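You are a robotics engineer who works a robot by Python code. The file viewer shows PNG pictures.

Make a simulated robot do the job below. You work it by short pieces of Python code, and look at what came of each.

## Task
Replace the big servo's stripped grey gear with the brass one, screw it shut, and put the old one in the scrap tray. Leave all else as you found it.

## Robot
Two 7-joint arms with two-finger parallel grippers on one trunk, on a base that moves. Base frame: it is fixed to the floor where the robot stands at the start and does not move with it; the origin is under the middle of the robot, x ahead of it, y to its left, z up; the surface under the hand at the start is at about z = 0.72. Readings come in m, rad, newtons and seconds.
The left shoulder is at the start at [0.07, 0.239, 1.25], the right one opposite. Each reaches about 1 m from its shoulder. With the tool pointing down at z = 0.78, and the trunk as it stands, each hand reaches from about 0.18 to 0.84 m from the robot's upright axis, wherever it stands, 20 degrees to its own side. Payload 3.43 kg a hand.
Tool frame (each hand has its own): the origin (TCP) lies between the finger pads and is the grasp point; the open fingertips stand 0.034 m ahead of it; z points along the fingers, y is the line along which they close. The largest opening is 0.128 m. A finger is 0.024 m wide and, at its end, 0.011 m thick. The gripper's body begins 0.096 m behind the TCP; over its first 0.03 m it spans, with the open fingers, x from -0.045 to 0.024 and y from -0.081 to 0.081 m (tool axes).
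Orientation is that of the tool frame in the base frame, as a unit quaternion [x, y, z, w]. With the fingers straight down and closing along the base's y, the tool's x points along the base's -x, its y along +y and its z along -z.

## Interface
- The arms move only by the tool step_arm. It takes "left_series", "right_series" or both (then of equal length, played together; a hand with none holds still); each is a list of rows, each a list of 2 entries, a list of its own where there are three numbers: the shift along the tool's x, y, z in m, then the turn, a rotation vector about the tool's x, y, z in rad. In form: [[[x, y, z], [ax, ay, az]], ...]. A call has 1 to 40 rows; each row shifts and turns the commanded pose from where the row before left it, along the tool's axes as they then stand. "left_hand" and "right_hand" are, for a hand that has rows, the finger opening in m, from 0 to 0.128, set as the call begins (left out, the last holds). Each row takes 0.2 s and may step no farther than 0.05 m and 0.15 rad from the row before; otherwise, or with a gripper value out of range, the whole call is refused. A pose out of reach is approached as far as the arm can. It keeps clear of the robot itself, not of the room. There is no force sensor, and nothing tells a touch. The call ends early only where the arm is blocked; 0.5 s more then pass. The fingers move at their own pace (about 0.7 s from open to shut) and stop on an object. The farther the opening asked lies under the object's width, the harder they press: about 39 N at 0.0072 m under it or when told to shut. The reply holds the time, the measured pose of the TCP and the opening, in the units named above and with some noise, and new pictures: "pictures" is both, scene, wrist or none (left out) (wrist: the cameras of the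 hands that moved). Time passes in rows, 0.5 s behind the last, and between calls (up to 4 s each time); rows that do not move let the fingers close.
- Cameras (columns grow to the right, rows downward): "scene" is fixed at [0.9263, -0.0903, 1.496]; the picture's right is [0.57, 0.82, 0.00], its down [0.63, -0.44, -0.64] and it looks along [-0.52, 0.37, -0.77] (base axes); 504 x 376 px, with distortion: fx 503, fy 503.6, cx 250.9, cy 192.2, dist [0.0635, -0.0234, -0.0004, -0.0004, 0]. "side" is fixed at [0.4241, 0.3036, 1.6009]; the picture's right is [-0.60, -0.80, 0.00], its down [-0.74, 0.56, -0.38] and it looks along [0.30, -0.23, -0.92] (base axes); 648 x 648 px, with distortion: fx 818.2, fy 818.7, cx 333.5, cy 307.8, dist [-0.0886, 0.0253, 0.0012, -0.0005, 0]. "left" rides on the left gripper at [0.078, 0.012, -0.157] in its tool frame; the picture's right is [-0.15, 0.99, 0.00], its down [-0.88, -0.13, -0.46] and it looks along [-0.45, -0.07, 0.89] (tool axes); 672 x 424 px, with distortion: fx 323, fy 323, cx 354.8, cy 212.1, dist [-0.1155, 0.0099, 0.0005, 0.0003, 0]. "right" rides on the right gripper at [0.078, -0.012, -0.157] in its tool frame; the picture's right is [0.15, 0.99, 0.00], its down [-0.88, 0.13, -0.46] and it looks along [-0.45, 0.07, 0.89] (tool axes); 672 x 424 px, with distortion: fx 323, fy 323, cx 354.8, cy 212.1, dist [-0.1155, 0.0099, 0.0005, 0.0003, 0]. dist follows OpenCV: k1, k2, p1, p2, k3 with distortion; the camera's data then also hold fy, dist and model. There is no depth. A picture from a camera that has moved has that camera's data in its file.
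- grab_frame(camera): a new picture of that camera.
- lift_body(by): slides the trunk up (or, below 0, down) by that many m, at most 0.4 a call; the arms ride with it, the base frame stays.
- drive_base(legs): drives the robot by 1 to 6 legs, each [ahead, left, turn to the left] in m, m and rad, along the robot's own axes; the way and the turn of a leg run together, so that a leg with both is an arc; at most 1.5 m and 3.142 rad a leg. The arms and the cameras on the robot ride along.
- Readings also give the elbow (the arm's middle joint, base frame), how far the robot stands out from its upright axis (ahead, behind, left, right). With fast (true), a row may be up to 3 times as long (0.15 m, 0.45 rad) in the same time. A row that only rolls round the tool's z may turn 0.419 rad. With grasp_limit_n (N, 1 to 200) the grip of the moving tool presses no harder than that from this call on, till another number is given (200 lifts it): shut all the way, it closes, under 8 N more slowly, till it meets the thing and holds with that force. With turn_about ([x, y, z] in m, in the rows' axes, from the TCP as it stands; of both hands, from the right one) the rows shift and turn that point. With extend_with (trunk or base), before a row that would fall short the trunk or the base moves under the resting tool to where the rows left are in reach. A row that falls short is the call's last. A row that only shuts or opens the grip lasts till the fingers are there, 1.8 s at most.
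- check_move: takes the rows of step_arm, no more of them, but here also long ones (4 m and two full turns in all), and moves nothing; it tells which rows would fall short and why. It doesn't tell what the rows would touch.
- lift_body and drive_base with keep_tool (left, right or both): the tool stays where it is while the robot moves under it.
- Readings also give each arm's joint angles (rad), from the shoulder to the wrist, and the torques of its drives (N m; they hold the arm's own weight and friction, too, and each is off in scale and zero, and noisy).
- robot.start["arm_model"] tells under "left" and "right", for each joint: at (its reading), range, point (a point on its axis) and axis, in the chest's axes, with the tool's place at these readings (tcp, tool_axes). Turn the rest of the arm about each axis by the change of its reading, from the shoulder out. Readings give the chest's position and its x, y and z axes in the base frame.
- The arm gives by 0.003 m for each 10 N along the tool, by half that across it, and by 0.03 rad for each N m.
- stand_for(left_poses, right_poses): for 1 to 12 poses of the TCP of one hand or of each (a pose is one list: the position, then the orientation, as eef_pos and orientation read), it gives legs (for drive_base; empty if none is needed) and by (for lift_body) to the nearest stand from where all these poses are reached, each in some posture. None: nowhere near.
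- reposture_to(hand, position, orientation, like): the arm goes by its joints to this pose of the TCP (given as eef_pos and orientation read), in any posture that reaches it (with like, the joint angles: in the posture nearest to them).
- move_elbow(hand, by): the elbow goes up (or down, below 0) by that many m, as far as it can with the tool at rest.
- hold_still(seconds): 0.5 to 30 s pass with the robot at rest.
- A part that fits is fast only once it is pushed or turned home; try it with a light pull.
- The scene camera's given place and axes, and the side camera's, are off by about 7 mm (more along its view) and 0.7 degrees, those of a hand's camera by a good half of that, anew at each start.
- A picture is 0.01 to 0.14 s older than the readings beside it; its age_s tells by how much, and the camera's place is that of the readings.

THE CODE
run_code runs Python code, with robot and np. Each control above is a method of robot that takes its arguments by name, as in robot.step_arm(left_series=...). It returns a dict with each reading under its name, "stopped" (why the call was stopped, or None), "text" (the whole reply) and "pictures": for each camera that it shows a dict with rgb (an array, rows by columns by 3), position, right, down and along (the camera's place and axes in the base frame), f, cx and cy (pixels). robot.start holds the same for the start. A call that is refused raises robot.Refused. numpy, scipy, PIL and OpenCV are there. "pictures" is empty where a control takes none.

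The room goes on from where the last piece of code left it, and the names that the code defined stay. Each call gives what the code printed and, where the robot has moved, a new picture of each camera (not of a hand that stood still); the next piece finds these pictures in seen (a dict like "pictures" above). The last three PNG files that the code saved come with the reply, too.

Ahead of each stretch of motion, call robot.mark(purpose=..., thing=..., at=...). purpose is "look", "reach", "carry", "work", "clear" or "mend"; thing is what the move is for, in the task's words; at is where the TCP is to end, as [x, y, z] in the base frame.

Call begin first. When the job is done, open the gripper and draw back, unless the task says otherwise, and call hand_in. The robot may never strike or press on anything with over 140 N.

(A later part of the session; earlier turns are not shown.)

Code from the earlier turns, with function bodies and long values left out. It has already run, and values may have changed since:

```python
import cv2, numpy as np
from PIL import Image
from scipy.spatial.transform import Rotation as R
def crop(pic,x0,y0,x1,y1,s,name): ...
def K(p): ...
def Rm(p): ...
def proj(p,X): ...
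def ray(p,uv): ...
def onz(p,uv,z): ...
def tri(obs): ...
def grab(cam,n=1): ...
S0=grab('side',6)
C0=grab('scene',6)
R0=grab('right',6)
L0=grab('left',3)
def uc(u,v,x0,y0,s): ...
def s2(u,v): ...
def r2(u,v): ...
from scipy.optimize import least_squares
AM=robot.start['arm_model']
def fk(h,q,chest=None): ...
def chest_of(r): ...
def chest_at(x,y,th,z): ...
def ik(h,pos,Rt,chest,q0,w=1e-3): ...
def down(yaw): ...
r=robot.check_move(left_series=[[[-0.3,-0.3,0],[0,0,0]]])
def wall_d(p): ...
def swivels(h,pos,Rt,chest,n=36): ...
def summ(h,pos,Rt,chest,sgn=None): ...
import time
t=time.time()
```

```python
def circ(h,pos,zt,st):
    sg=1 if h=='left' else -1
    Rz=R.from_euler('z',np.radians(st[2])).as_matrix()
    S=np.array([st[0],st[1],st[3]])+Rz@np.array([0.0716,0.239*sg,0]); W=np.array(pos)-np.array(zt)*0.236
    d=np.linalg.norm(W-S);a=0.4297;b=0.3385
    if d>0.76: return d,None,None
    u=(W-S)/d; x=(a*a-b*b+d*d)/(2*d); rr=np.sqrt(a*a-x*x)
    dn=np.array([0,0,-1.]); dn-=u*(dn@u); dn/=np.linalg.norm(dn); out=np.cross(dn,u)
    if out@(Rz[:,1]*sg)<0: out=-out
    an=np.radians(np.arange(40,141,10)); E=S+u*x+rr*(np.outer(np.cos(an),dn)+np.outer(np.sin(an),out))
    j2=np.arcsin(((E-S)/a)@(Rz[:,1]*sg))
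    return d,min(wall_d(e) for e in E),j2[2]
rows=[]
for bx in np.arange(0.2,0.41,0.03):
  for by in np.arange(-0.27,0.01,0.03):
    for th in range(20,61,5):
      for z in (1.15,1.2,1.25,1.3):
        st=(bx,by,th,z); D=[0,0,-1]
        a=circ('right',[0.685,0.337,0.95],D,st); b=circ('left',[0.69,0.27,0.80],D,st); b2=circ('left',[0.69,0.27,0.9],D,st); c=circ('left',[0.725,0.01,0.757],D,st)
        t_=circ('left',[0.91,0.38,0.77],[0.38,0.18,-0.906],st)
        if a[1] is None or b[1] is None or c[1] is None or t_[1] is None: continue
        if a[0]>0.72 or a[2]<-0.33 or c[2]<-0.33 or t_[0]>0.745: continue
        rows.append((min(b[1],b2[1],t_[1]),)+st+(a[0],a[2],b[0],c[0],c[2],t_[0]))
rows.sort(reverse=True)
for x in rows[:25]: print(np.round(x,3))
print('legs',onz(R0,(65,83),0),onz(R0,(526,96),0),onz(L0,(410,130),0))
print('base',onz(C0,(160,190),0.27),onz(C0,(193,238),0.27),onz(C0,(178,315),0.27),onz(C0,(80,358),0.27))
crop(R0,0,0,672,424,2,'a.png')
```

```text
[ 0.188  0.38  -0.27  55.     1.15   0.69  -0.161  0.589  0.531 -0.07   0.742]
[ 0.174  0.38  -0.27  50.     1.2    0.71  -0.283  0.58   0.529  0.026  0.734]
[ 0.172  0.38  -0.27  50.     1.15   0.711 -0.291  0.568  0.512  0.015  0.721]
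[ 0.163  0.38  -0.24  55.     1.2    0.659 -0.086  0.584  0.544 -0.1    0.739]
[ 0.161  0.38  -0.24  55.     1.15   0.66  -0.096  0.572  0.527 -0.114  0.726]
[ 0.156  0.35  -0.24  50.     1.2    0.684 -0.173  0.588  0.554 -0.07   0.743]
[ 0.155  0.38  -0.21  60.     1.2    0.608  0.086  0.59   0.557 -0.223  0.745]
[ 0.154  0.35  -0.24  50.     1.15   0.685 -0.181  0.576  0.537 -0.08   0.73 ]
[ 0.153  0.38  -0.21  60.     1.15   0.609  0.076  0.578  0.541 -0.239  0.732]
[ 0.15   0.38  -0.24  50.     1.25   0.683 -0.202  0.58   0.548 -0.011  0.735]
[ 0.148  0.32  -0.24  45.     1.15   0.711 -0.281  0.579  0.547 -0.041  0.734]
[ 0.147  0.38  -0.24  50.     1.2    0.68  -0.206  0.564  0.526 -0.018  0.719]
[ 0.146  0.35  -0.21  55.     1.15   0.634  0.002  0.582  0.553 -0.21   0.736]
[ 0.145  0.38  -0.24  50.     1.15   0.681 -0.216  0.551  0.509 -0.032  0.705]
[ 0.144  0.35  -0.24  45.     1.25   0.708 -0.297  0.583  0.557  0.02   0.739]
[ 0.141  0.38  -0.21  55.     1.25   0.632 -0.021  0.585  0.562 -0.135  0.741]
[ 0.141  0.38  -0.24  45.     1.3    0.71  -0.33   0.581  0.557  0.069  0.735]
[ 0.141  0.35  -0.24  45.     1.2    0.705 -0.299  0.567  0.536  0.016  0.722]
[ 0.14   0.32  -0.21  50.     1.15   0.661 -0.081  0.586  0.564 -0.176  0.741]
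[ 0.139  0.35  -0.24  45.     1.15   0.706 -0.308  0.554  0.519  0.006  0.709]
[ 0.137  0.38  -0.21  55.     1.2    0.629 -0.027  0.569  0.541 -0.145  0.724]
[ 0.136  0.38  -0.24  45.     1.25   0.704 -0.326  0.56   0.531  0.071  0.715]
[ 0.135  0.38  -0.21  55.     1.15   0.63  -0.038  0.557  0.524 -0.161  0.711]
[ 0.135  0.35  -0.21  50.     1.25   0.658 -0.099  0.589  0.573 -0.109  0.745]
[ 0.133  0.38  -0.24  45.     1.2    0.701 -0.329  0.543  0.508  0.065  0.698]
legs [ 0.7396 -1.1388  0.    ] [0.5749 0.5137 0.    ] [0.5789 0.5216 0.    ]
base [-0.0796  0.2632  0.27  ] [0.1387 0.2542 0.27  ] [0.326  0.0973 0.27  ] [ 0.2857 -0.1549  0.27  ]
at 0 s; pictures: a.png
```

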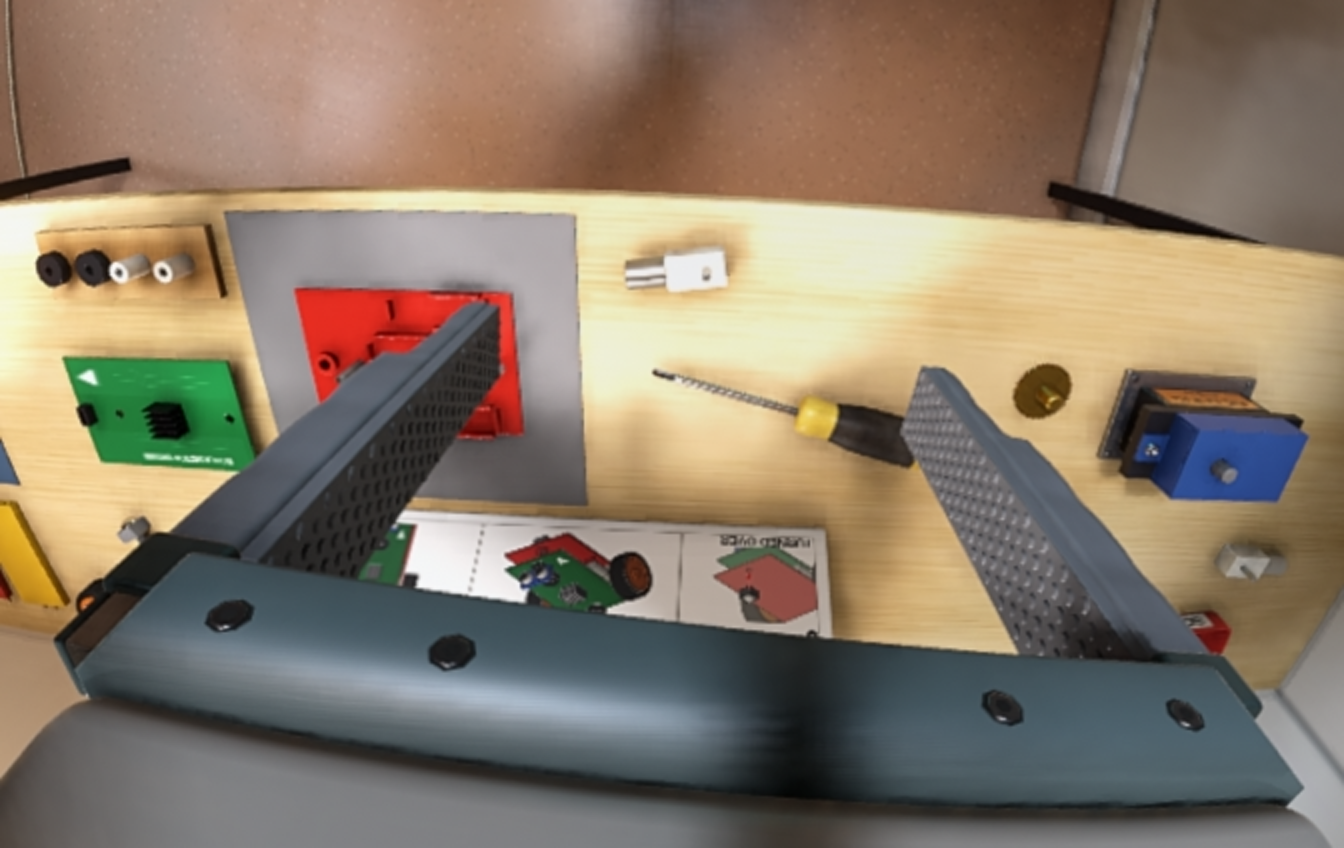

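```python
def plane(p,a,b):
    o,d1=ray(p,a);_,d2=ray(p,b);n=np.cross(d1,d2);return n/np.linalg.norm(n)
n1=plane(S0,s2(611,432),s2(401,0)); n2=plane(R0,s2(827,529),s2(832,637))
e=np.cross(n1,n2); e/=np.linalg.norm(e); e*=np.sign(e[2]); print('edge dir',e)
c0=np.array([0.825,0.041,0.722])
for s in (0.07,0.14,0.21,0.25,0.3): print(s,c0+e*s,proj(S0,c0+e*s)*2)
print('card right corner',onz(S0,s2(1065,70),0.722))
for i in range(5):
    p=robot.grab_frame(camera='right')['pictures']['right']; print(p['position'],p['along'],p['right'])
st=(0.31,-0.2,42,1.25); ch=chest_at(st[0],st[1],np.radians(st[2]),st[3])
q0=np.array(robot.start['left_joint angles']); p0=fk('left',q0,ch)[0]; print('left at',p0)
for yaw in (-np.pi/2-0.1,np.pi/2-0.1):
    Rt=down(yaw); print('toolx',Rt[:,0]); goal=np.array([0.725,0.012,0.85])
    for a,q,E in swivels('left',goal,Rt,ch):
        if a%20: continue
        dev=0;zmin=9;wm=9;zmax=0
        for s in np.linspace(0,1,21):
            t,Rr,pp=fk('left',q0+(q-q0)*s,ch); u=(goal-p0)/np.linalg.norm(goal-p0); v=t-p0; l=np.clip(v@u,0,np.linalg.norm(goal-p0))
            dev=max(dev,np.linalg.norm(v-u*l)); zmin=min(zmin,t[2]); zmax=max(zmax,t[2]); wm=min(wm,wall_d(t),wall_d(pp[5]),wall_d(pp[3]))
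        print(a,np.round(q,2),np.round(E,2),'dev %.2f z %.2f..%.2f wall %.2f'%(dev,zmin,zmax,wm))
```

```text
edge dir [0.5263 0.0367 0.8495]
0.07 [0.8618 0.0436 0.7815] [[568.4563 347.4414]]
0.14 [0.8987 0.0461 0.8409] [[520.1933 248.2044]]
0.21 [0.9355 0.0487 0.9004] [[467.4077 139.7659]]
0.25 [0.9566 0.0502 0.9344] [[435.0193  73.2805]]
0.3 [0.9829 0.052  0.9769] [[392.0648 -14.8361]]
card right corner [ 0.87   -0.3769  0.722 ]
[ 0.5387 -0.092   1.1314] [ 0.4498  0.0667 -0.8907] [-0.1472  0.9892 -0.0002]
[ 0.5387 -0.092   1.1314] [ 0.4498  0.0667 -0.8907] [-0.1472  0.9892 -0.0002]
[ 0.5387 -0.092   1.1314] [ 0.4498  0.0667 -0.8907] [-0.1472  0.9892 -0.0002]
[ 0.5387 -0.092   1.1314] [ 0.4498  0.0667 -0.8907] [-0.1472  0.9892 -0.0002]
[ 0.5387 -0.092   1.1314] [ 0.4498  0.0667 -0.8907] [-0.1472  0.9892 -0.0002]
left at [0.3507 0.3198 0.9656]
toolx [0.0998 0.995  0.    ]
60 [ 0.99  0.01 -1.39  1.74  1.02 -1.81 -0.8 ] [0.49 0.25 1.02] dev 0.74 z 0.85..1.65 wall -0.10
60 [ 0.99  0.01 -1.39  1.74 -2.12  1.81  2.35] [0.49 0.25 1.02] dev 0.81 z 0.85..1.77 wall -0.00
80 [ 1.23  0.02 -1.65  1.74  1.22 -1.55 -0.67] [0.52 0.28 1.11] dev 0.83 z 0.85..1.76 wall -0.09
80 [ 1.23  0.02 -1.65  1.74 -1.92  1.55  2.47] [0.52 0.28 1.11] dev 0.86 z 0.85..1.80 wall -0.00
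100 [ 1.46 -0.03 -1.91  1.74  1.4  -1.26 -0.59] [0.55 0.28 1.19] dev 0.90 z 0.85..1.84 wall -0.08
100 [ 1.46 -0.03 -1.91  1.74 -1.74  1.26  2.55] [0.55 0.28 1.19] dev 0.90 z 0.85..1.81 wall -0.00
120 [ 1.67 -0.13 -2.15  1.74  1.58 -0.97 -0.57] [0.57 0.25 1.28] dev 0.96 z 0.85..1.88 wall -0.07
120 [ 1.67 -0.13 -2.15  1.74 -1.56  0.97  2.58] [0.57 0.25 1.28] dev 0.94 z 0.85..1.82 wall -0.00
140 [ 1.85 -0.28 -2.37  1.74  1.8  -0.68 -0.61] [0.59 0.19 1.34] dev 0.99 z 0.85..1.89 wall -0.06
140 [ 1.85 -0.28 -2.37  1.74 -1.34  0.68  2.53] [0.59 0.19 1.34] dev 0.96 z 0.85..1.82 wall -0.01
toolx [-0.0998 -0.995   0.    ]
60 [ 0.99  0.01 -1.39  1.74  1.02 -1.81  2.35] [0.49 0.25 1.02] dev 0.74 z 0.85..1.65 wall -0.10
60 [ 0.99  0.01 -1.39  1.74 -2.12  1.81 -0.8 ] [0.49 0.25 1.02] dev 0.81 z 0.85..1.77 wall -0.00
80 [ 1.23  0.02 -1.65  1.74  1.22 -1.55  2.47] [0.52 0.28 1.11] dev 0.83 z 0.85..1.76 wall -0.09
80 [ 1.23  0.02 -1.65  1.74 -1.92  1.55 -0.67] [0.52 0.28 1.11] dev 0.86 z 0.85..1.80 wall -0.00
100 [ 1.46 -0.03 -1.91  1.74  1.4  -1.26  2.55] [0.55 0.28 1.19] dev 0.90 z 0.85..1.84 wall -0.08
100 [ 1.46 -0.03 -1.91  1.74 -1.74  1.26 -0.59] [0.55 0.28 1.19] dev 0.90 z 0.85..1.81 wall -0.00
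120 [ 1.67 -0.13 -2.15  1.74  1.58 -0.97  2.58] [0.57 0.25 1.28] dev 0.96 z 0.85..1.88 wall -0.07
120 [ 1.67 -0.13 -2.15  1.74 -1.56  0.97 -0.57] [0.57 0.25 1.28] dev 0.94 z 0.85..1.82 wall -0.00
140 [ 1.85 -0.28 -2.37  1.74  1.8  -0.68  2.53] [0.59 0.19 1.34] dev 0.99 z 0.85..1.89 wall -0.06
140 [ 1.85 -0.28 -2.37  1.74 -1.34  0.68 -0.61] [0.59 0.19 1.34] dev 0.96 z 0.85..1.82 wall -0.00
at 0 s; pictures: none, as the robot has not moved
```

```python
def body_pts(t,Rr,w=0.128):
    L=[[0,w/2+0.012,0.034],[0,-w/2-0.012,0.034],[-0.045,0.081,-0.1],[-0.045,-0.081,-0.1],[0.024,0.081,-0.1],[0.024,-0.081,-0.1],[0.1,0,-0.157]]
    return t+np.array(L)@Rr.T
def evalpath(h,qa,qb,ch,n=15):
    pa=fk(h,qa,ch)[0]; pb=fk(h,qb,ch)[0]; L=np.linalg.norm(pb-pa); u=(pb-pa)/max(L,1e-6)
    dev=0;zmin=9;wm=9;tilt=0;plen=0;prev=pa;rot=0;Rp=fk(h,qa,ch)[1]
    for s in np.linspace(0,1,n):
        t,Rr,pp=fk(h,qa+(qb-qa)*s,ch); v=t-pa; l=np.clip(v@u,0,L); dev=max(dev,np.linalg.norm(v-u*l)); B=body_pts(t,Rr)
        zmin=min(zmin,t[2]); wm=min(wm,min(wall_d(b) for b in B),wall_d(pp[5])-0.06,wall_d(pp[3])-0.08); plen+=np.linalg.norm(t-prev);prev=t
        rot+=R.from_matrix(Rr@Rp.T).magnitude();Rp=Rr
    return dev,zmin-min(pa[2],pb[2]),wm,plen,rot
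ch0=chest_of(robot.start)
# direct, and after a straight stretch forward, at the start stand
for via in (None,[0.62,0.33,0.98],[0.70,0.30,0.98],[0.76,0.27,0.98],[0.78,0.22,0.98]):
    qa=q0.copy()
    if via is not None:
        for s in np.linspace(0,1,8)[1:]:
            qa,er=ik('left',np.array(robot.start['left_eef_pos'])*(1-s)+s*np.array(via),down(0),ch0,qa)
        print('via',via,np.round(qa,2),round(er,4))
    goal=np.array([0.70,0.03,0.92])
    for a,q,E in swivels('left',goal,down(-np.pi/2-0.1),ch0)[:8]:
        print('   ',a,np.round(q,2),np.round(evalpath('left',qa,q,ch0),2))
```

```text
40 [ 1.05  0.05 -0.8   1.2   0.75 -1.95 -0.9 ] [ 0.64  0.   -0.16  1.7   4.01]
    40 [ 1.05  0.05 -0.8   1.2  -2.39  1.95  2.24] [ 0.81  0.   -0.23  2.31  7.32]
    50 [ 1.11  0.11 -0.95  1.2   0.91 -1.87 -0.82] [ 0.69  0.   -0.17  1.84  4.3 ]
    50 [ 1.11  0.11 -0.95  1.2  -2.23  1.87  2.32] [ 0.83  0.   -0.23  2.39  7.54]
    60 [ 1.19  0.15 -1.11  1.2   1.07 -1.77 -0.76] [ 0.74  0.   -0.18  1.98  4.6 ]
    60 [ 1.19  0.15 -1.11  1.2  -2.08  1.77  2.38] [ 0.86  0.   -0.24  2.47  7.73]
    70 [ 1.27  0.18 -1.28  1.2   1.21 -1.67 -0.71] [ 0.78  0.   -0.19  2.12  4.9 ]
    70 [ 1.27  0.18 -1.28  1.2  -1.93  1.67  2.43] [ 0.89  0.   -0.24  2.55  7.91]
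via [0.62, 0.33, 0.98] [ 1.99 -0.39  2.32  1.7  -1.94 -0.98 -1.04] 0.0
    40 [ 1.05  0.05 -0.8   1.2   0.75 -1.95 -0.9 ] [ 0.48  0.   -0.06  1.34  3.41]
    40 [ 1.05  0.05 -0.8   1.2  -2.39  1.95  2.24] [ 0.72  0.   -0.2   2.13  6.33]
    50 [ 1.11  0.11 -0.95  1.2   0.91 -1.87 -0.82] [ 0.54  0.   -0.08  1.49  3.66]
    50 [ 1.11  0.11 -0.95  1.2  -2.23  1.87  2.32] [ 0.77  0.   -0.2   2.24  6.54]
    60 [ 1.19  0.15 -1.11  1.2   1.07 -1.77 -0.76] [ 0.6   0.   -0.09  1.64  3.92]
    60 [ 1.19  0.15 -1.11  1.2  -2.08  1.77  2.38] [ 0.81  0.   -0.21  2.35  6.75]
    70 [ 1.27  0.18 -1.28  1.2   1.21 -1.67 -0.71] [ 0.66 -0.   -0.11  1.79  4.17]
    70 [ 1.27  0.18 -1.28  1.2  -1.93  1.67  2.43] [ 0.85 -0.   -0.21  2.46  6.93]
via [0.7, 0.3, 0.98] [ 1.91 -0.36  2.32  1.39 -2.06 -1.06 -0.77] 0.0
    40 [ 1.05  0.05 -0.8   1.2   0.75 -1.95 -0.9 ] [ 0.39  0.   -0.01  1.16  3.09]
    40 [ 1.05  0.05 -0.8   1.2  -2.39  1.95  2.24] [ 0.67  0.   -0.16  1.99  5.94]
    50 [ 1.11  0.11 -0.95  1.2   0.91 -1.87 -0.82] [ 0.45  0.   -0.03  1.3   3.33]
    50 [ 1.11  0.11 -0.95  1.2  -2.23  1.87  2.32] [ 0.72  0.   -0.17  2.11  6.15]
    60 [ 1.19  0.15 -1.11  1.2   1.07 -1.77 -0.76] [ 0.51  0.   -0.04  1.44  3.56]
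    60 [ 1.19  0.15 -1.11  1.2  -2.08  1.77  2.38] [ 0.76  0.   -0.18  2.22  6.35]
    70 [ 1.27  0.18 -1.28  1.2   1.21 -1.67 -0.71] [ 0.57  0.   -0.05  1.59  3.79]
    70 [ 1.27  0.18 -1.28  1.2  -1.93  1.67  2.43] [ 0.8   0.   -0.18  2.33  6.53]
via [0.76, 0.27, 0.98] [ 1.83 -0.32  2.31  1.08 -2.14 -1.15 -0.55] 0.0
    40 [ 1.05  0.05 -0.8   1.2   0.75 -1.95 -0.9 ] [0.31 0.   0.03 1.   2.8 ]
    40 [ 1.05  0.05 -0.8   1.2  -2.39  1.95  2.24] [ 0.61 -0.   -0.12  1.84  5.6 ]
    50 [ 1.11  0.11 -0.95  1.2   0.91 -1.87 -0.82] [0.37 0.   0.02 1.13 3.02]
    50 [ 1.11  0.11 -0.95  1.2  -2.23  1.87  2.32] [ 0.66  0.   -0.13  1.96  5.79]
    60 [ 1.19  0.15 -1.11  1.2   1.07 -1.77 -0.76] [0.42 0.   0.01 1.26 3.23]
    60 [ 1.19  0.15 -1.11  1.2  -2.08  1.77  2.38] [ 0.71 -0.   -0.14  2.08  5.98]
    70 [ 1.27  0.18 -1.28  1.2   1.21 -1.67 -0.71] [ 0.48  0.   -0.    1.4   3.44]
    70 [ 1.27  0.18 -1.28  1.2  -1.93  1.67  2.43] [ 0.75  0.   -0.15  2.19  6.16]
via [0.78, 0.22, 0.98] [ 1.83 -0.32  2.39  0.96 -2.24 -1.16 -0.38] 0.0
    40 [ 1.05  0.05 -0.8   1.2   0.75 -1.95 -0.9 ] [0.3  0.   0.06 0.96 2.76]
    40 [ 1.05  0.05 -0.8   1.2  -2.39  1.95  2.24] [ 0.59 -0.   -0.09  1.78  5.41]
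    50 [ 1.11  0.11 -0.95  1.2   0.91 -1.87 -0.82] [0.35 0.   0.04 1.09 2.97]
    50 [ 1.11  0.11 -0.95  1.2  -2.23  1.87  2.32] [ 0.64  0.   -0.1   1.9   5.61]
    60 [ 1.19  0.15 -1.11  1.2   1.07 -1.77 -0.76] [0.41 0.   0.03 1.22 3.18]
    60 [ 1.19  0.15 -1.11  1.2  -2.08  1.77  2.38] [ 0.69 -0.   -0.11  2.02  5.8 ]
    70 [ 1.27  0.18 -1.28  1.2   1.21 -1.67 -0.71] [0.46 0.   0.02 1.35 3.39]
    70 [ 1.27  0.18 -1.28  1.2  -1.93  1.67  2.43] [ 0.73  0.   -0.12  2.14  5.98]
at 0 s; pictures: none, as the robot has not moved
```

```python
import inspect
def swv(h,pos,Rt,chest,angs,q):
    cp,cR=chest; sg=1 if h=='left' else -1
    S=cR@np.array(AM[h]['point'][1])+cp; W=np.array(pos)-Rt[:,2]*0.236
    d=np.linalg.norm(W-S); a=0.4297;b=0.3385
    if d>0.764: return d,[]
    u=(W-S)/d; x=(a*a-b*b+d*d)/(2*d); rr=np.sqrt(max(a*a-x*x,0))
    dn=np.array([0,0,-1.]); dn-=u*(dn@u); dn/=np.linalg.norm(dn); out=np.cross(dn,u)
    if out@(cR[:,1]*sg)<0: out=-out
    lo,hi=np.array(AM[h]['range']).T; res=[]; q=np.array(q,float)
    for ang in angs:
        E=S+u*x+rr*(dn*np.cos(np.radians(ang))+out*np.sin(np.radians(ang)))
        def f(qq):
            t,Rr,p=fk(h,qq,chest); return np.r_[t-pos,0.3*R.from_matrix(Rr@Rt.T).as_rotvec(),0.05*(p[3]-E)]
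        q=least_squares(f,q).x
        if np.all(q[:6]>lo[:6]) and np.all(q[:6]<hi[:6]): res.append((ang,q.copy(),fk(h,q,chest)[2][3]))
    return d,res
def rng(h,pos,Rt,ch):
    if h=='left': d,r=swv(h,np.array(pos),Rt,ch,range(-160,-35,10),[1.99,-0.39,2.32,1.7,-1.94,-0.98,-1.04])
    else: d,r=swv(h,np.array(pos),Rt,ch,range(20,150,10),robot.start['right_joint angles'])
    return 'd%.2f '%d+(f'{r[0][0]}..{r[-1][0]}({len(r)})' if r else 'NONE')
for st in [(0.2,-0.13,0,1.25),(0.2,-0.18,0,1.25),(0.23,-0.2,0,1.25),(0.2,-0.12,-7,1.25),(0.2,-0.15,-7,1.25),(0.23,-0.2,0,1.2),(0.23,-0.2,0,1.3),(0.25,-0.25,5,1.25)]:
    ch=chest_at(st[0],st[1],np.radians(st[2]),st[3]); print(st)
    print('   A',rng('left',[0.697,0.227,0.95],down(0),ch),'| hand',rng('left',[0.68,0.2,1.0],down(0),ch),'| lid',rng('left',[0.69,0.28,0.80],down(0),ch),'| brass',rng('left',[0.688,0.167,0.76],down(0),ch),'| tray',rng('left',[0.915,0.385,0.77],down(0),ch),'| R collar',rng('right',[0.725,0.01,0.757],down(0),ch))
```

```text
(0.2, -0.13, 0, 1.25)
   A d0.45 -140..-130(2) | hand d0.42 -140..-140(1) | lid d0.50 -140..-50(5) | brass d0.49 NONE | tray d0.74 -140..-40(11) | R collar d0.64 20..140(13)
(0.2, -0.18, 0, 1.25)
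   A d0.46 -150..-60(5) | hand d0.43 -150..-130(3) | lid d0.52 -140..-40(11) | brass d0.50 -130..-40(2) | tray d0.76 -140..-40(11) | R collar d0.68 20..130(12)
(0.23, -0.2, 0, 1.25)
   A d0.44 -150..-60(6) | hand d0.41 -150..-120(4) | lid d0.50 -140..-50(10) | brass d0.48 -130..-40(3) | tray d0.75 -140..-40(11) | R collar d0.67 20..120(11)
(0.2, -0.12, -7, 1.25)
   A d0.42 -150..-120(4) | hand d0.39 -150..-130(3) | lid d0.48 -140..-50(10) | brass d0.47 -130..-130(1) | tray d0.72 -140..-40(11) | R collar d0.66 20..130(12)
(0.2, -0.15, -7, 1.25)
   A d0.43 -150..-70(7) | hand d0.40 -150..-120(4) | lid d0.49 -140..-50(10) | brass d0.47 -130..-40(3) | tray d0.73 -140..-40(11) | R collar d0.68 20..120(11)
(0.23, -0.2, 0, 1.2)
   A d0.44 -150..-70(6) | hand d0.41 -150..-130(3) | lid d0.49 -150..-50(11) | brass d0.46 -140..-120(3) | tray d0.73 -140..-40(11) | R collar d0.65 20..130(12)
(0.23, -0.2, 0, 1.3)
   A d0.45 -150..-60(6) | hand d0.42 -150..-120(4) | lid d0.53 -140..-40(11) | brass d0.51 -130..-40(3) | tray d0.76 -130..-40(10) | R collar d0.69 20..120(11)
(0.25, -0.25, 5, 1.25)
   A d0.46 -150..-60(8) | hand d0.43 -150..-120(4) | lid d0.53 -140..-40(11) | brass d0.49 -130..-40(3) | tray d0.77 NONE | R collar d0.67 20..120(11)
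at 0 s; pictures: none, as the robot has not moved
```

```python
def pose_of(r,h): return np.array(r[h+'_eef_pos'],float),R.from_quat(r[h+'_orientation']).as_matrix()
def rows_from(p0,R0_,poses):
    rows=[];p,Rr=np.array(p0,float),R0_
    for q,Rq in poses:
        q=np.array(q,float)
        rows.append([(Rr.T@(q-p)).tolist(),R.from_matrix(Rr.T@Rq).as_rotvec().tolist()]); p,Rr=q,Rq
    return rows
def Rz(a): return R.from_euler('z',a).as_matrix()
def Rax(ax,a): ax=np.array(ax,float); return R.from_rotvec(ax/np.linalg.norm(ax)*a).as_matrix()
def horiz(az,pitch=0):  # fingers toward azimuth az, pitched down, camera on top
    z=np.array([np.cos(az)*np.cos(pitch),np.sin(az)*np.cos(pitch),-np.sin(pitch)]); x=np.array([0,0,1.])-z*z[2]; x/=np.linalg.norm(x)
    return np.c_[x,np.cross(z,x),z]
def emul(h,st,poses):
    T=Rz(-np.radians(st[2])); b=np.array([st[0],st[1],0])
    ps=[(T@(np.array(p)-b),T@Rr) for p,Rr in poses]
    return robot.check_move(**{h+'_series':rows_from(*pose_of(robot.start,h),ps)})['text']
d2r=np.pi/180
for st in [(0.15,-0.15,0),(0.12,-0.15,0),(0.15,-0.1,-8),(0.15,-0.13,-8),(0.17,-0.18,0)]:
    print(st)
    print(' L1',emul('left',st,[([0.697,0.227,0.99],down(-30*d2r)),([0.697,0.227,0.95],down(-95*d2r)),([0.697,0.227,0.95],down(0)),([0.697,0.227,0.95],down(100*d2r)),([0.697,0.227,0.95],down(200*d2r)),([0.697,0.227,0.95],down(60*d2r)),([0.685,0.337,0.99],down(-95*d2r)),([0.685,0.337,0.95],down(-95*d2r))]))
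    tl=Rax([0.38,-0.92,0],20*d2r)
    print(' L2',emul('left',st,[([0.697,0.227,0.99],down(-30*d2r)),([0.69,0.28,0.80],down(-84*d2r)),([0.69,0.28,0.86],down(-84*d2r)),([0.62,0.42,0.86],down(-84*d2r)),([0.62,0.42,0.76],down(-84*d2r)),([0.69,0.265,0.86],down(0)),([0.69,0.265,0.82],down(0)),([0.905,0.375,0.78],tl@down(0)),([0.688,0.167,0.86],down(0)),([0.688,0.167,0.76],down(0))]))
    print(' R',emul('right',st,[([0.725,0.01,0.86],down(-95*d2r)),([0.725,0.01,0.757],down(-95*d2r)),([0.725,0.01,0.86],down(-95*d2r)),([0.697,0.227,0.93],horiz(60*d2r)),([0.66,0.16,0.86],horiz(60*d2r))]))
```

```text
(0.15, -0.15, 0)
 L1 every row is in reach
 L2 left hand would fall short: row 5 (row 5: joint 3, 7 at its end (1 is at the shoulder); short by 0.081 m and 0.017 rad; another posture of the arm reaches the last pose; with extend_with the robot looks for a place from which the rows are in reach)
 R right hand would fall short: row 4, 5 (row 4: the arm would meet the robot's body; short by 0.023 m and 0.157 rad; another posture of the arm reaches the last pose; with extend_with the robot looks for a place from which the rows are in reach)
(0.12, -0.15, 0)
 L1 every row is in reach
 L2 left hand would fall short: row 5 (row 5: joint 3, 7 at its end (1 is at the shoulder); short by 0.013 m and 0.017 rad; another posture of the arm reaches the last pose; with extend_with the robot looks for a place from which the rows are in reach)
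 R right hand would fall short: row 4, 5 (row 4: the arm would meet the robot's body; short by 0.013 m and 0.087 rad; another posture of the arm reaches the last pose; with extend_with the robot looks for a place from which the rows are in reach)
(0.15, -0.1, -8)
 L1 every row is in reach
 L2 left hand would fall short: row 9 (row 9: the arm would meet the robot's body; short by 0.13 m and 0.157 rad; another posture of the arm reaches the last pose; with extend_with the robot looks for a place from which the rows are in reach)
 R right hand would fall short: row 4 (row 4: the arm would meet the robot's body; short by 0.014 m and 0.105 rad; another posture of the arm reaches the last pose; with extend_with the robot looks for a place from which the rows are in reach)
(0.15, -0.13, -8)
 L1 every row is in reach
 L2 left hand would fall short: row 9, 10 (row 9: the arm would meet the robot's body; short by 0.09 m and 0.105 rad; another posture of the arm reaches the last pose; with extend_with the robot looks for a place from which the rows are in reach)
 R right hand would fall short: row 4, 5 (row 4: the arm would meet the robot's body; short by 0.019 m and 0.14 rad; another posture of the arm reaches the last pose; with extend_with the robot looks for a place from which the rows are in reach)
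(0.17, -0.18, 0)
 L1 every row is in reach
 L2 left hand would fall short: row 9, 10 (row 9: the arm would meet the robot's body; short by 0.113 m and 0.14 rad; another posture of the arm reaches the last pose; with extend_with the robot looks for a place from which the rows are in reach)
 R right hand would fall short: row 4, 5 (row 4: the arm would meet the robot's body; short by 0.044 m and 0.297 rad; another posture of the arm reaches the last pose; with extend_with the robot looks for a place from which the rows are in reach)
at 0 s; pictures: scene, side
```

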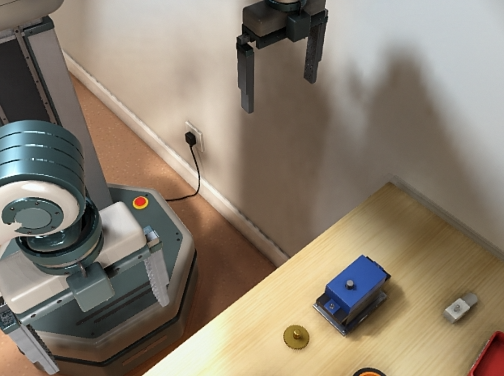

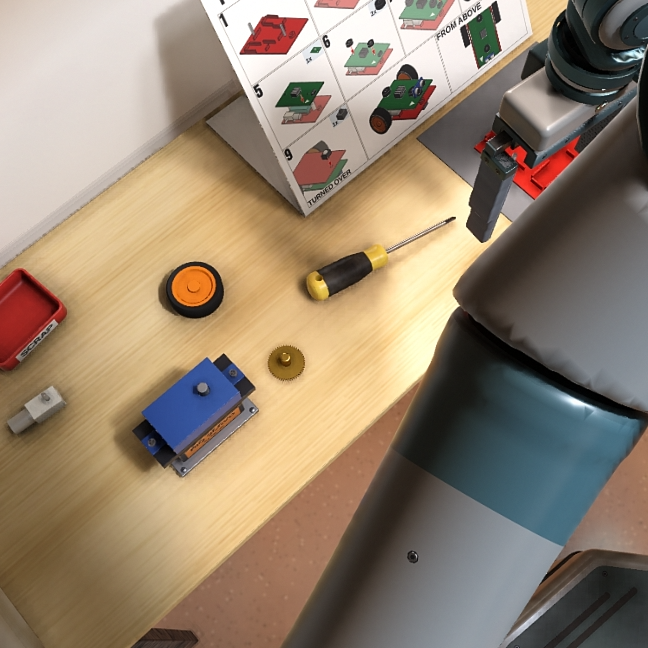

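```python
robot.mark(purpose='reach',thing='screwdriver',at=[0.746,-0.241,0.976])
r=robot.drive_base(legs=[[0.13,-0.16,0]]); print(r['text']); last=r
S1=grab('side',4); R1=grab('right',4); L1=grab('left',4); C1=grab('scene',3)
crop(R1,0,0,672,424,2,'a.png'); crop(L1,0,0,672,424,2,'b.png')
```

```text
time: 2.1
left_eef_pos: [0.5068, 0.1984, 0.9618]
left_orientation: [-0.001, 1.0, 0.0, -0.002]
left_width: 0.128
left_joint angles: [1.991, -0.408, 2.25, 2.454, -1.438, -0.962, -1.953]
left_joint torques: [20.36, 0.76, -5.78, -0.35, 0.23, -0.03, -0.11]
left_elbow: [0.5743, -0.0679, 1.3956]
right_eef_pos: [0.7487, -0.2407, 0.9742]
right_orientation: [-0.001, 1.0, 0.001, 0.0]
right_width: 0.128
right_joint angles: [1.223, 0.372, -1.15, 1.665, -1.881, 1.873, -1.965]
right_joint torques: [25.22, 1.08, 8.56, 3.6, -0.05, 0.29, -0.22]
right_elbow: [0.5912, -0.5258, 1.1248]
trunk travel left (down, up): [-0.73, 0.21]
robot x, y, heading: [0.1307, -0.1633, -0.001]
stands out: [0.671, 0.299, 0.438, 0.448]
chest position: [0.1349, -0.1616, 1.2501]
chest axes: [[1.0, 0.0024, -0.005], [-0.0024, 1.0, 0.0011], [0.005, -0.0011, 1.0]]
at 2 s; pictures: scene, right, left, side, a.png, b.png
```

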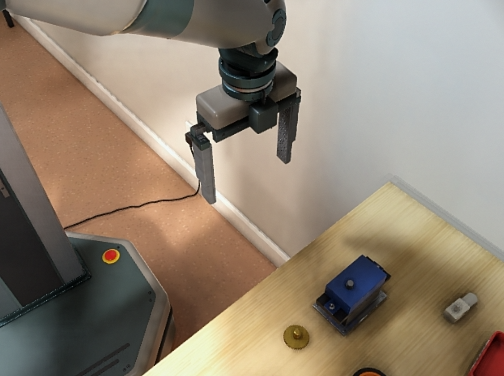

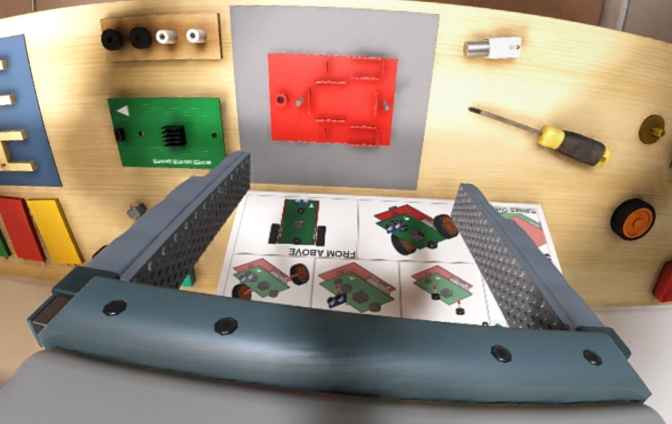

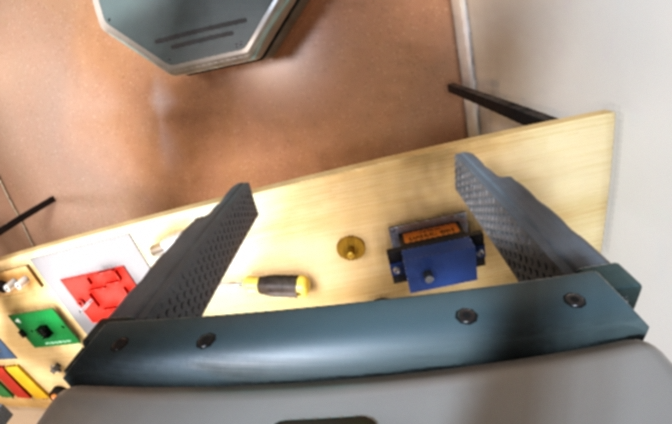

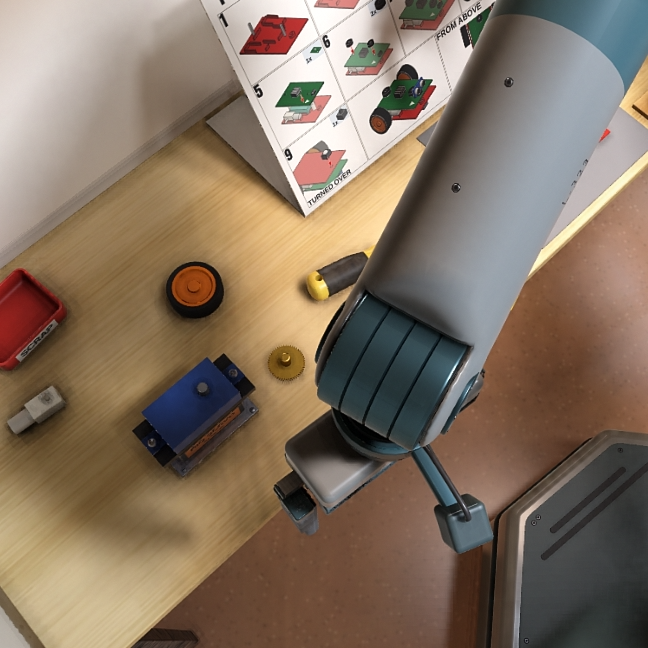

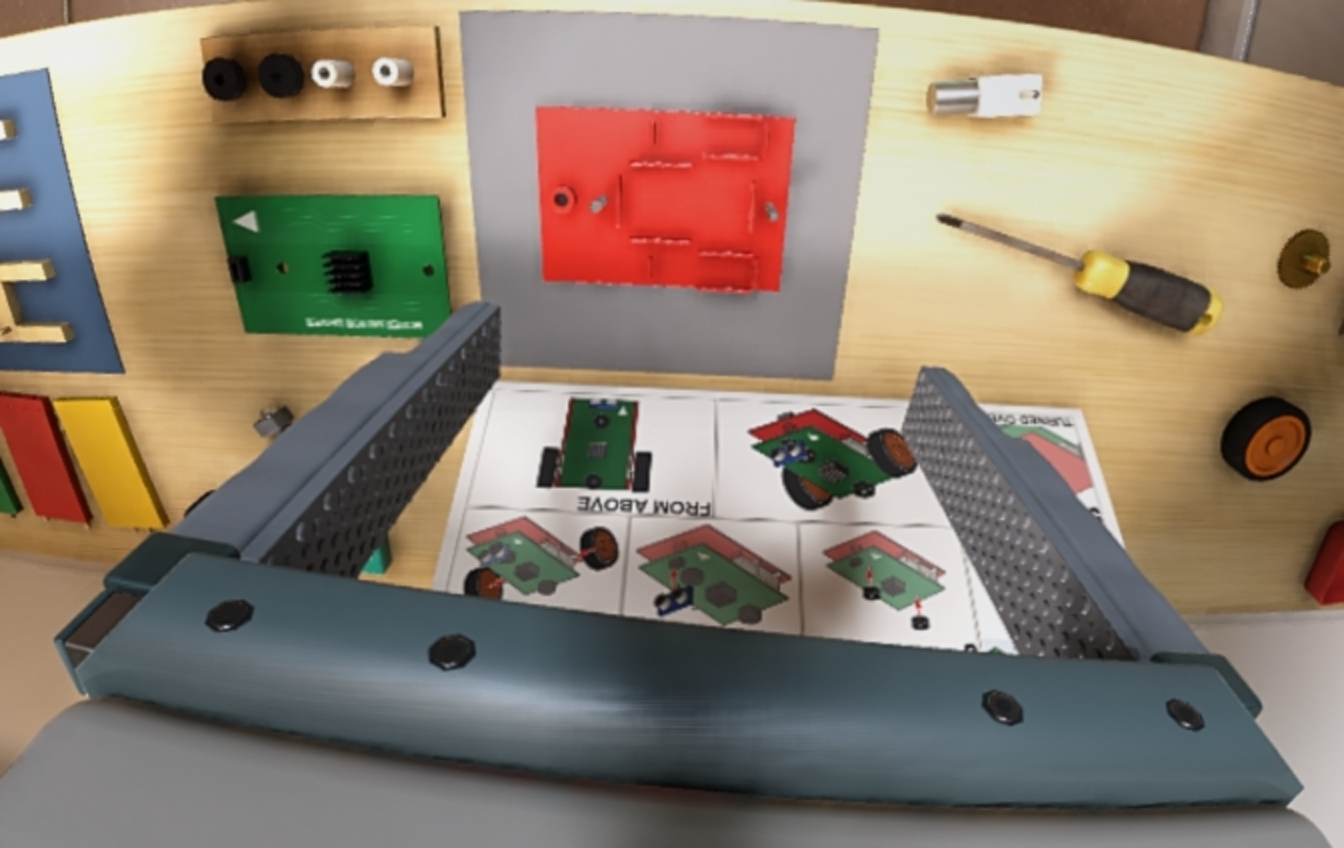

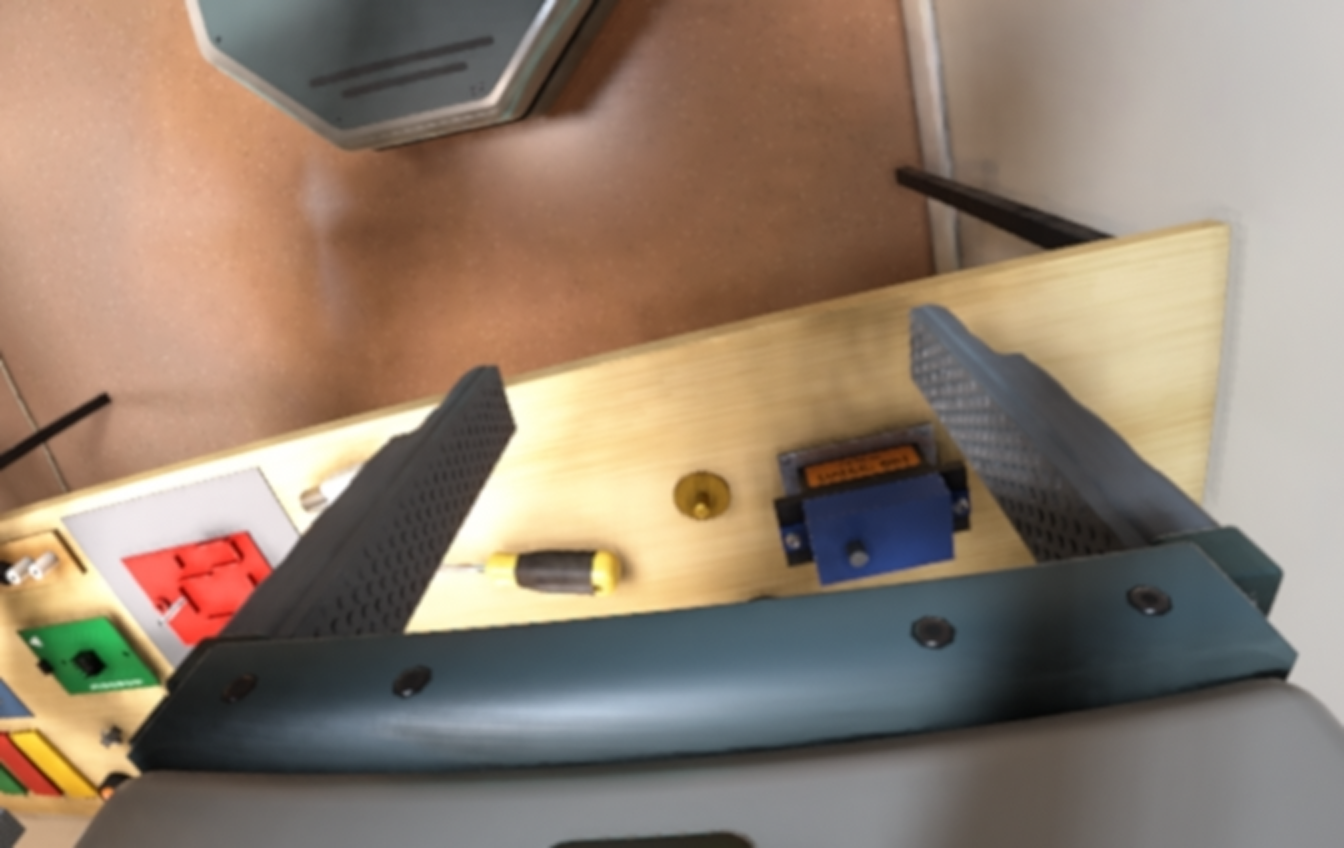

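```python
def tile(items,name,cols=None,grid=True):
    """items: (pic,cx,cy,half,scale[,marks]); draws pixel ticks"""
    ims=[]
    for it in items:
        p,cx,cy,hf,s=it[:5]; marks=it[5] if len(it)>5 else []
        hx,hy=(hf,hf) if np.isscalar(hf) else hf
        x0=int(round(cx))-hx;y0=int(round(cy))-hy
        pad=cv2.copyMakeBorder(p['rgb'],200,200,200,200,cv2.BORDER_CONSTANT)
        c=cv2.resize(pad[y0+200:y0+200+2*hy,x0+200:x0+200+2*hx],None,fx=s,fy=s,interpolation=cv2.INTER_CUBIC).copy()
        f=lambda u,v:(int(round((u-x0+0.5)*s-0.5)),int(round((v-y0+0.5)*s-0.5)))
        if grid:
            stp=10 if s>=5 else 20
            for u in range((x0//stp+1)*stp,x0+2*hx,stp):
                X=f(u,0)[0]; cv2.line(c,(X,0),(X,6),(0,255,255),1); cv2.putText(c,str(u),(X-12,18),0,0.38,(0,255,255),1)
            for v in range((y0//stp+1)*stp,y0+2*hy,stp):
                Y=f(0,v)[1]; cv2.line(c,(0,Y),(6,Y),(0,255,255),1); cv2.putText(c,str(v),(8,Y+4),0,0.38,(0,255,255),1)
        for m in marks:
            m=np.array(m,float)
            if m.ndim==1: cv2.drawMarker(c,f(*m),(255,0,0),cv2.MARKER_CROSS,9,1)
            else: cv2.polylines(c,[np.array([f(*x) for x in m])],False,(0,255,0),1,cv2.LINE_AA)
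        ims.append(c)
    cols=cols or len(ims); H=max(i.shape[0] for i in ims);W=max(i.shape[1] for i in ims)
    out=np.zeros((H*((len(ims)-1)//cols+1),W*cols,3),np.uint8)
    for k,i in enumerate(ims): out[k//cols*H:k//cols*H+i.shape[0],k%cols*W:k%cols*W+i.shape[1]]=i
    Image.fromarray(out).save(name)
def u2(u,v): return uc(u,v,0,0,2)
for n,a,b in [('mat1',(587,505),(834,380)),('mat2',(576,215),(878,29)),('mat3',(225,211),(461,13)),('card',(827,529),(1081,409)),('tip',(653,372),(937,217)),('collar',(799,414),(1081,266)),('brass',(1054,402),(1322,266))]:
    print(n,tri([(R0,u2(*a)),(R1,u2(*b))]))
for n,uv in dict(end=(85,610),cap=(195,585),col0=(510,425),col1=(645,368),tip=(1127,122),w1=(320,408),w2=(395,590),c1=(575,310),c2=(635,440),n1=(490,357),n2=(548,488)).items(): print(n,onz(S0,uc(*uv,295,200,7),0.735))
tile([(R1,540,135,(80,45),8)],'a.png'); tile([(L1,390,262,(110,55),6)],'b.png')
for p in (R0,R1,L0,L1): print(p['position'],p['right'],p['along'])
```

```text
mat1 (array([ 0.8253, -0.1428,  0.7274]), [0.0016067947689193825, 0.0016067947689193385])
mat2 (array([ 0.6129, -0.1641,  0.726 ]), [0.0003682957538969242, 0.00036829575389687617])
mat3 (array([ 0.6365, -0.3992,  0.7229]), [0.0008346395709302526, 0.0008346395709303777])
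card (array([0.8193, 0.0412, 0.7285]), [0.001242466151453865, 0.0012424661514538699])
tip (array([ 0.7084, -0.1049,  0.731 ]), [0.0011832542135179346, 0.0011832542135180113])
collar (array([ 0.7211, -0.0037,  0.7365]), [3.227958005787307e-05, 3.2279580057909576e-05])
brass (array([0.6828, 0.167 , 0.7461]), [0.0013636542456196778, 0.0013636542456195622])
end [0.7476 0.0971 0.735 ]
cap [0.7402 0.0799 0.735 ]
col0 [0.7318 0.0202 0.735 ]
col1 [ 0.7265 -0.0045  0.735 ]
tip [ 0.7132 -0.1001  0.735 ]
w1 [0.7536 0.0437 0.735 ]
w2 [0.7195 0.0541 0.735 ]
c1 [ 0.7421 -0.0019  0.735 ]
c2 [0.717  0.0052 0.735 ]
n1 [0.7438 0.0151 0.735 ]
n2 [0.7188 0.0224 0.735 ]
[ 0.5387 -0.092   1.1314] [-0.1472  0.9892 -0.0002] [ 0.4498  0.0667 -0.8907]
[ 0.6698 -0.2512  1.1323] [-0.1484  0.9889  0.0011] [ 0.4476  0.0682 -0.8916]
[0.3021 0.3693 1.1202] [ 0.147   0.9891 -0.0007] [ 0.45   -0.0675 -0.8905]
[0.4303 0.2088 1.1194] [ 0.1438  0.9896 -0.0014] [ 0.4484 -0.0664 -0.8913]
at 2 s; pictures: a.png, b.png
```

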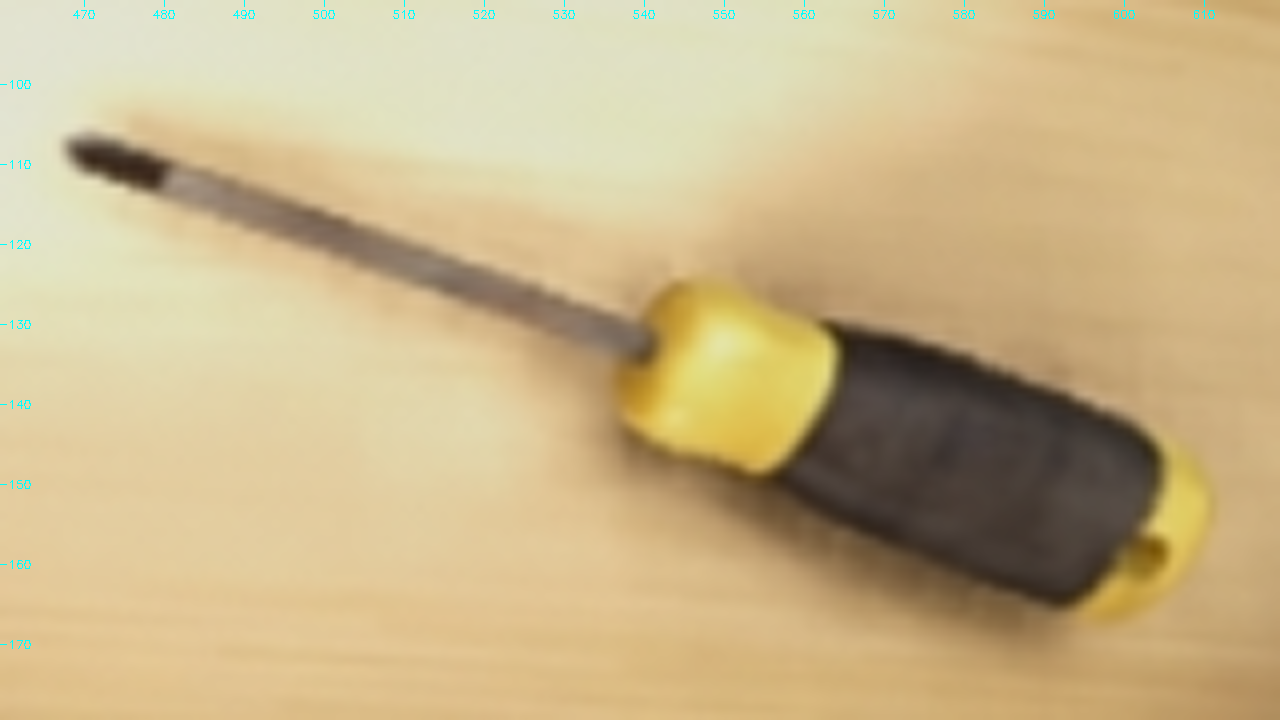

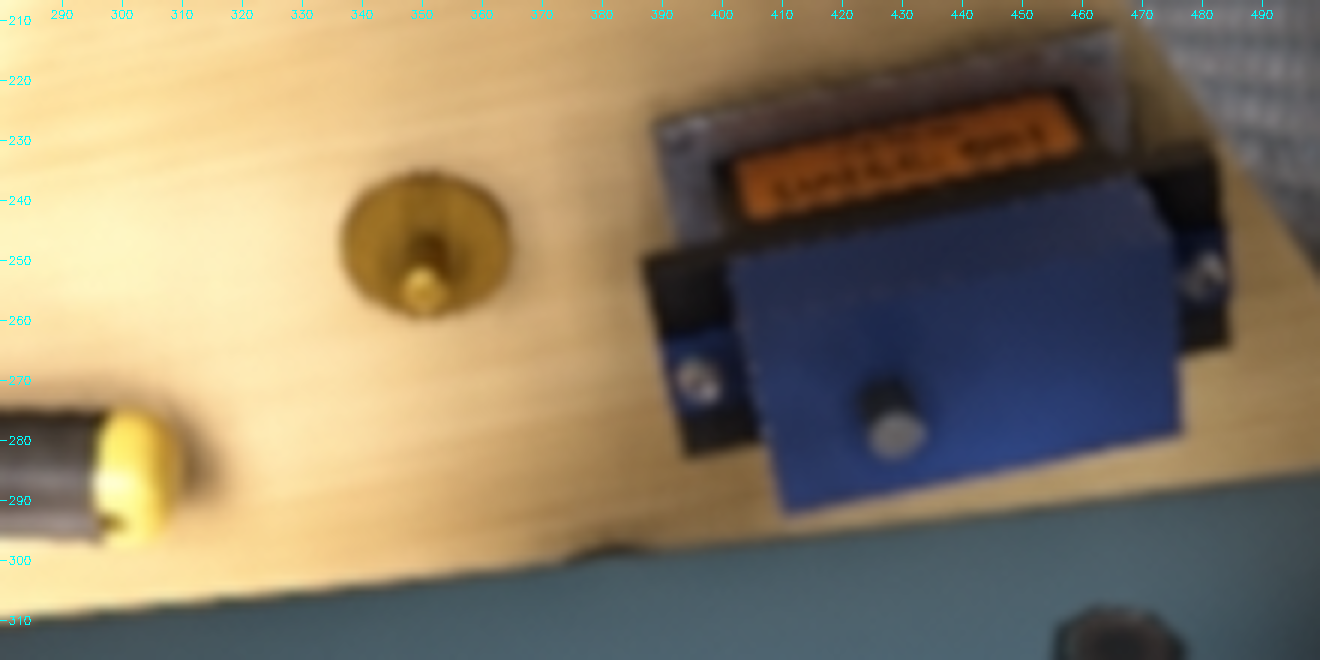

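```python
from scipy.spatial.transform import Slerp
cmd={'right':(np.array([0.7474,-0.2413,0.9752]),down(0.001)),'left':(np.array([0.5078,0.1980,0.9617]),down(0.001))}
LOG=[]
def dense(p0,R0_,wps,blend=0.03,m=400):
    """polyline through waypoints (pos,R), corners rounded; returns dense pos, rotations"""
    ps=[np.array(p0,float)]+[np.array(w[0],float) for w in wps]; Rs=[R0_]+[w[1] for w in wps]
    Ls=[max(np.linalg.norm(ps[i+1]-ps[i]),R.from_matrix(Rs[i].T@Rs[i+1]).magnitude()/3,1e-6) for i in range(len(wps))]
    s=np.r_[0,np.cumsum(Ls)]; t=np.linspace(0,s[-1],m)
    Pp=np.c_[[np.interp(t,s,[p[k] for p in ps]) for k in range(3)]].T
    Q=Slerp(s,R.from_matrix(Rs))(np.clip(t,0,s[-1])).as_quat()
    for i in range(1,m):
        if Q[i]@Q[i-1]<0: Q[i]*=-1
    k=int(blend/s[-1]*m)
    if k>0 and len(wps)>1:
        P2=Pp.copy();Q2=Q.copy()
        for i in range(m):
            kk=min(k,i,m-1-i); P2[i]=Pp[i-kk:i+kk+1].mean(0); Q2[i]=Q[i-kk:i+kk+1].mean(0)
        Pp,Q=P2,Q2
    return Pp,R.from_quat(Q)
def plan(h,wps,v=0.04,w=0.13,n=None,blend=0.03,start=None):
    p0,R0_=start or cmd[h]; Pp,Rq=dense(p0,R0_,wps,blend)
    c=np.r_[0,np.cumsum(np.maximum(np.linalg.norm(np.diff(Pp,axis=0),axis=1)/v,(Rq[:-1].inv()*Rq[1:]).magnitude()/w)+1e-9)]
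    nn=n or int(np.ceil(c[-1]))+(2 if c[-1]>1.5 else 1)
    wt=np.ones(nn)
    if nn>=4: wt[0]=0.4;wt[1]=0.8;wt[-1]=0.25;wt[-2]=0.65
    elif nn>=2: wt[-1]=0.5
    tt=np.cumsum(wt)/wt.sum()*c[-1]; idx=np.clip(np.interp(tt,c,np.arange(len(c))),0,len(c)-1)
    sl=Slerp(np.arange(len(c)),Rq)
    out=[(np.array([np.interp(i,np.arange(len(c)),Pp[:,k]) for k in range(3)]),sl(i).as_matrix()) for i in idx]
    out[-1]=(np.array(wps[-1][0],float),wps[-1][1]); return out
def run(left=None,right=None,check=False,**kw):
    global last
    ser={h:list(v) for h,v in (('left',left),('right',right)) if v is not None}
    n=max(len(v) for v in ser.values())
    for v in ser.values(): v+= [v[-1]]*(n-len(v))
    args={h+'_series':rows_from(*cmd[h],v) for h,v in ser.items()}
    if check: return robot.check_move(**args)['text']
    r=robot.step_arm(**args,**kw); last=r
    for h,v in ser.items():
        cmd[h]=v[-1]; p,Rr=pose_of(r,h); e=(p-cmd[h][0])*1000; er=R.from_matrix(Rr@cmd[h][1].T).as_rotvec()*1000
        LOG.append((h,cmd[h],r))
        print(f"t={r['time']} {h} n={n} cmd {np.round(cmd[h][0],4)} err mm {np.round(e,1)} mrad {np.round(er,0)} w {r[h+'_width']} q {np.round(r[h+'_joint angles'],2)} tq {r[h+'_joint torques']} elbow {r[h+'_elbow']} trunk {r['chest position'][2]}")
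    if r['stopped'] or 'short' in r['text']: print('STOPPED',r['stopped'],r['text'])
    return r
def stay(h,n=1): return [cmd[h]]*n
yawS=-98*d2r
pl=plan('right',[([0.723,0.008,0.835],down(yawS))])
print(len(pl),run(right=pl,check=True))
robot.mark(purpose='reach',thing='screwdriver',at=[0.723,0.008,0.759])
run(right=pl,right_hand=0.06)
R2=grab('right',4); crop(R2,0,0,672,424,2,'a.png')
```

```text
16 every row is in reach
t=6.5 right n=16 cmd [0.723 0.008 0.835] err mm [-3.7  2.9  2. ] mrad [-3. -3.  2.] w 0.0601 q [ 1.1  -0.16 -1.33  1.14 -2.13  1.64 -0.2 ] tq [25.08, -5.15, 6.54, 5.38, 0.0, 0.22, -0.36] elbow [0.5733, -0.2993, 1.0681] trunk 1.2502
at 7 s; pictures: scene, right, side, a.png
```

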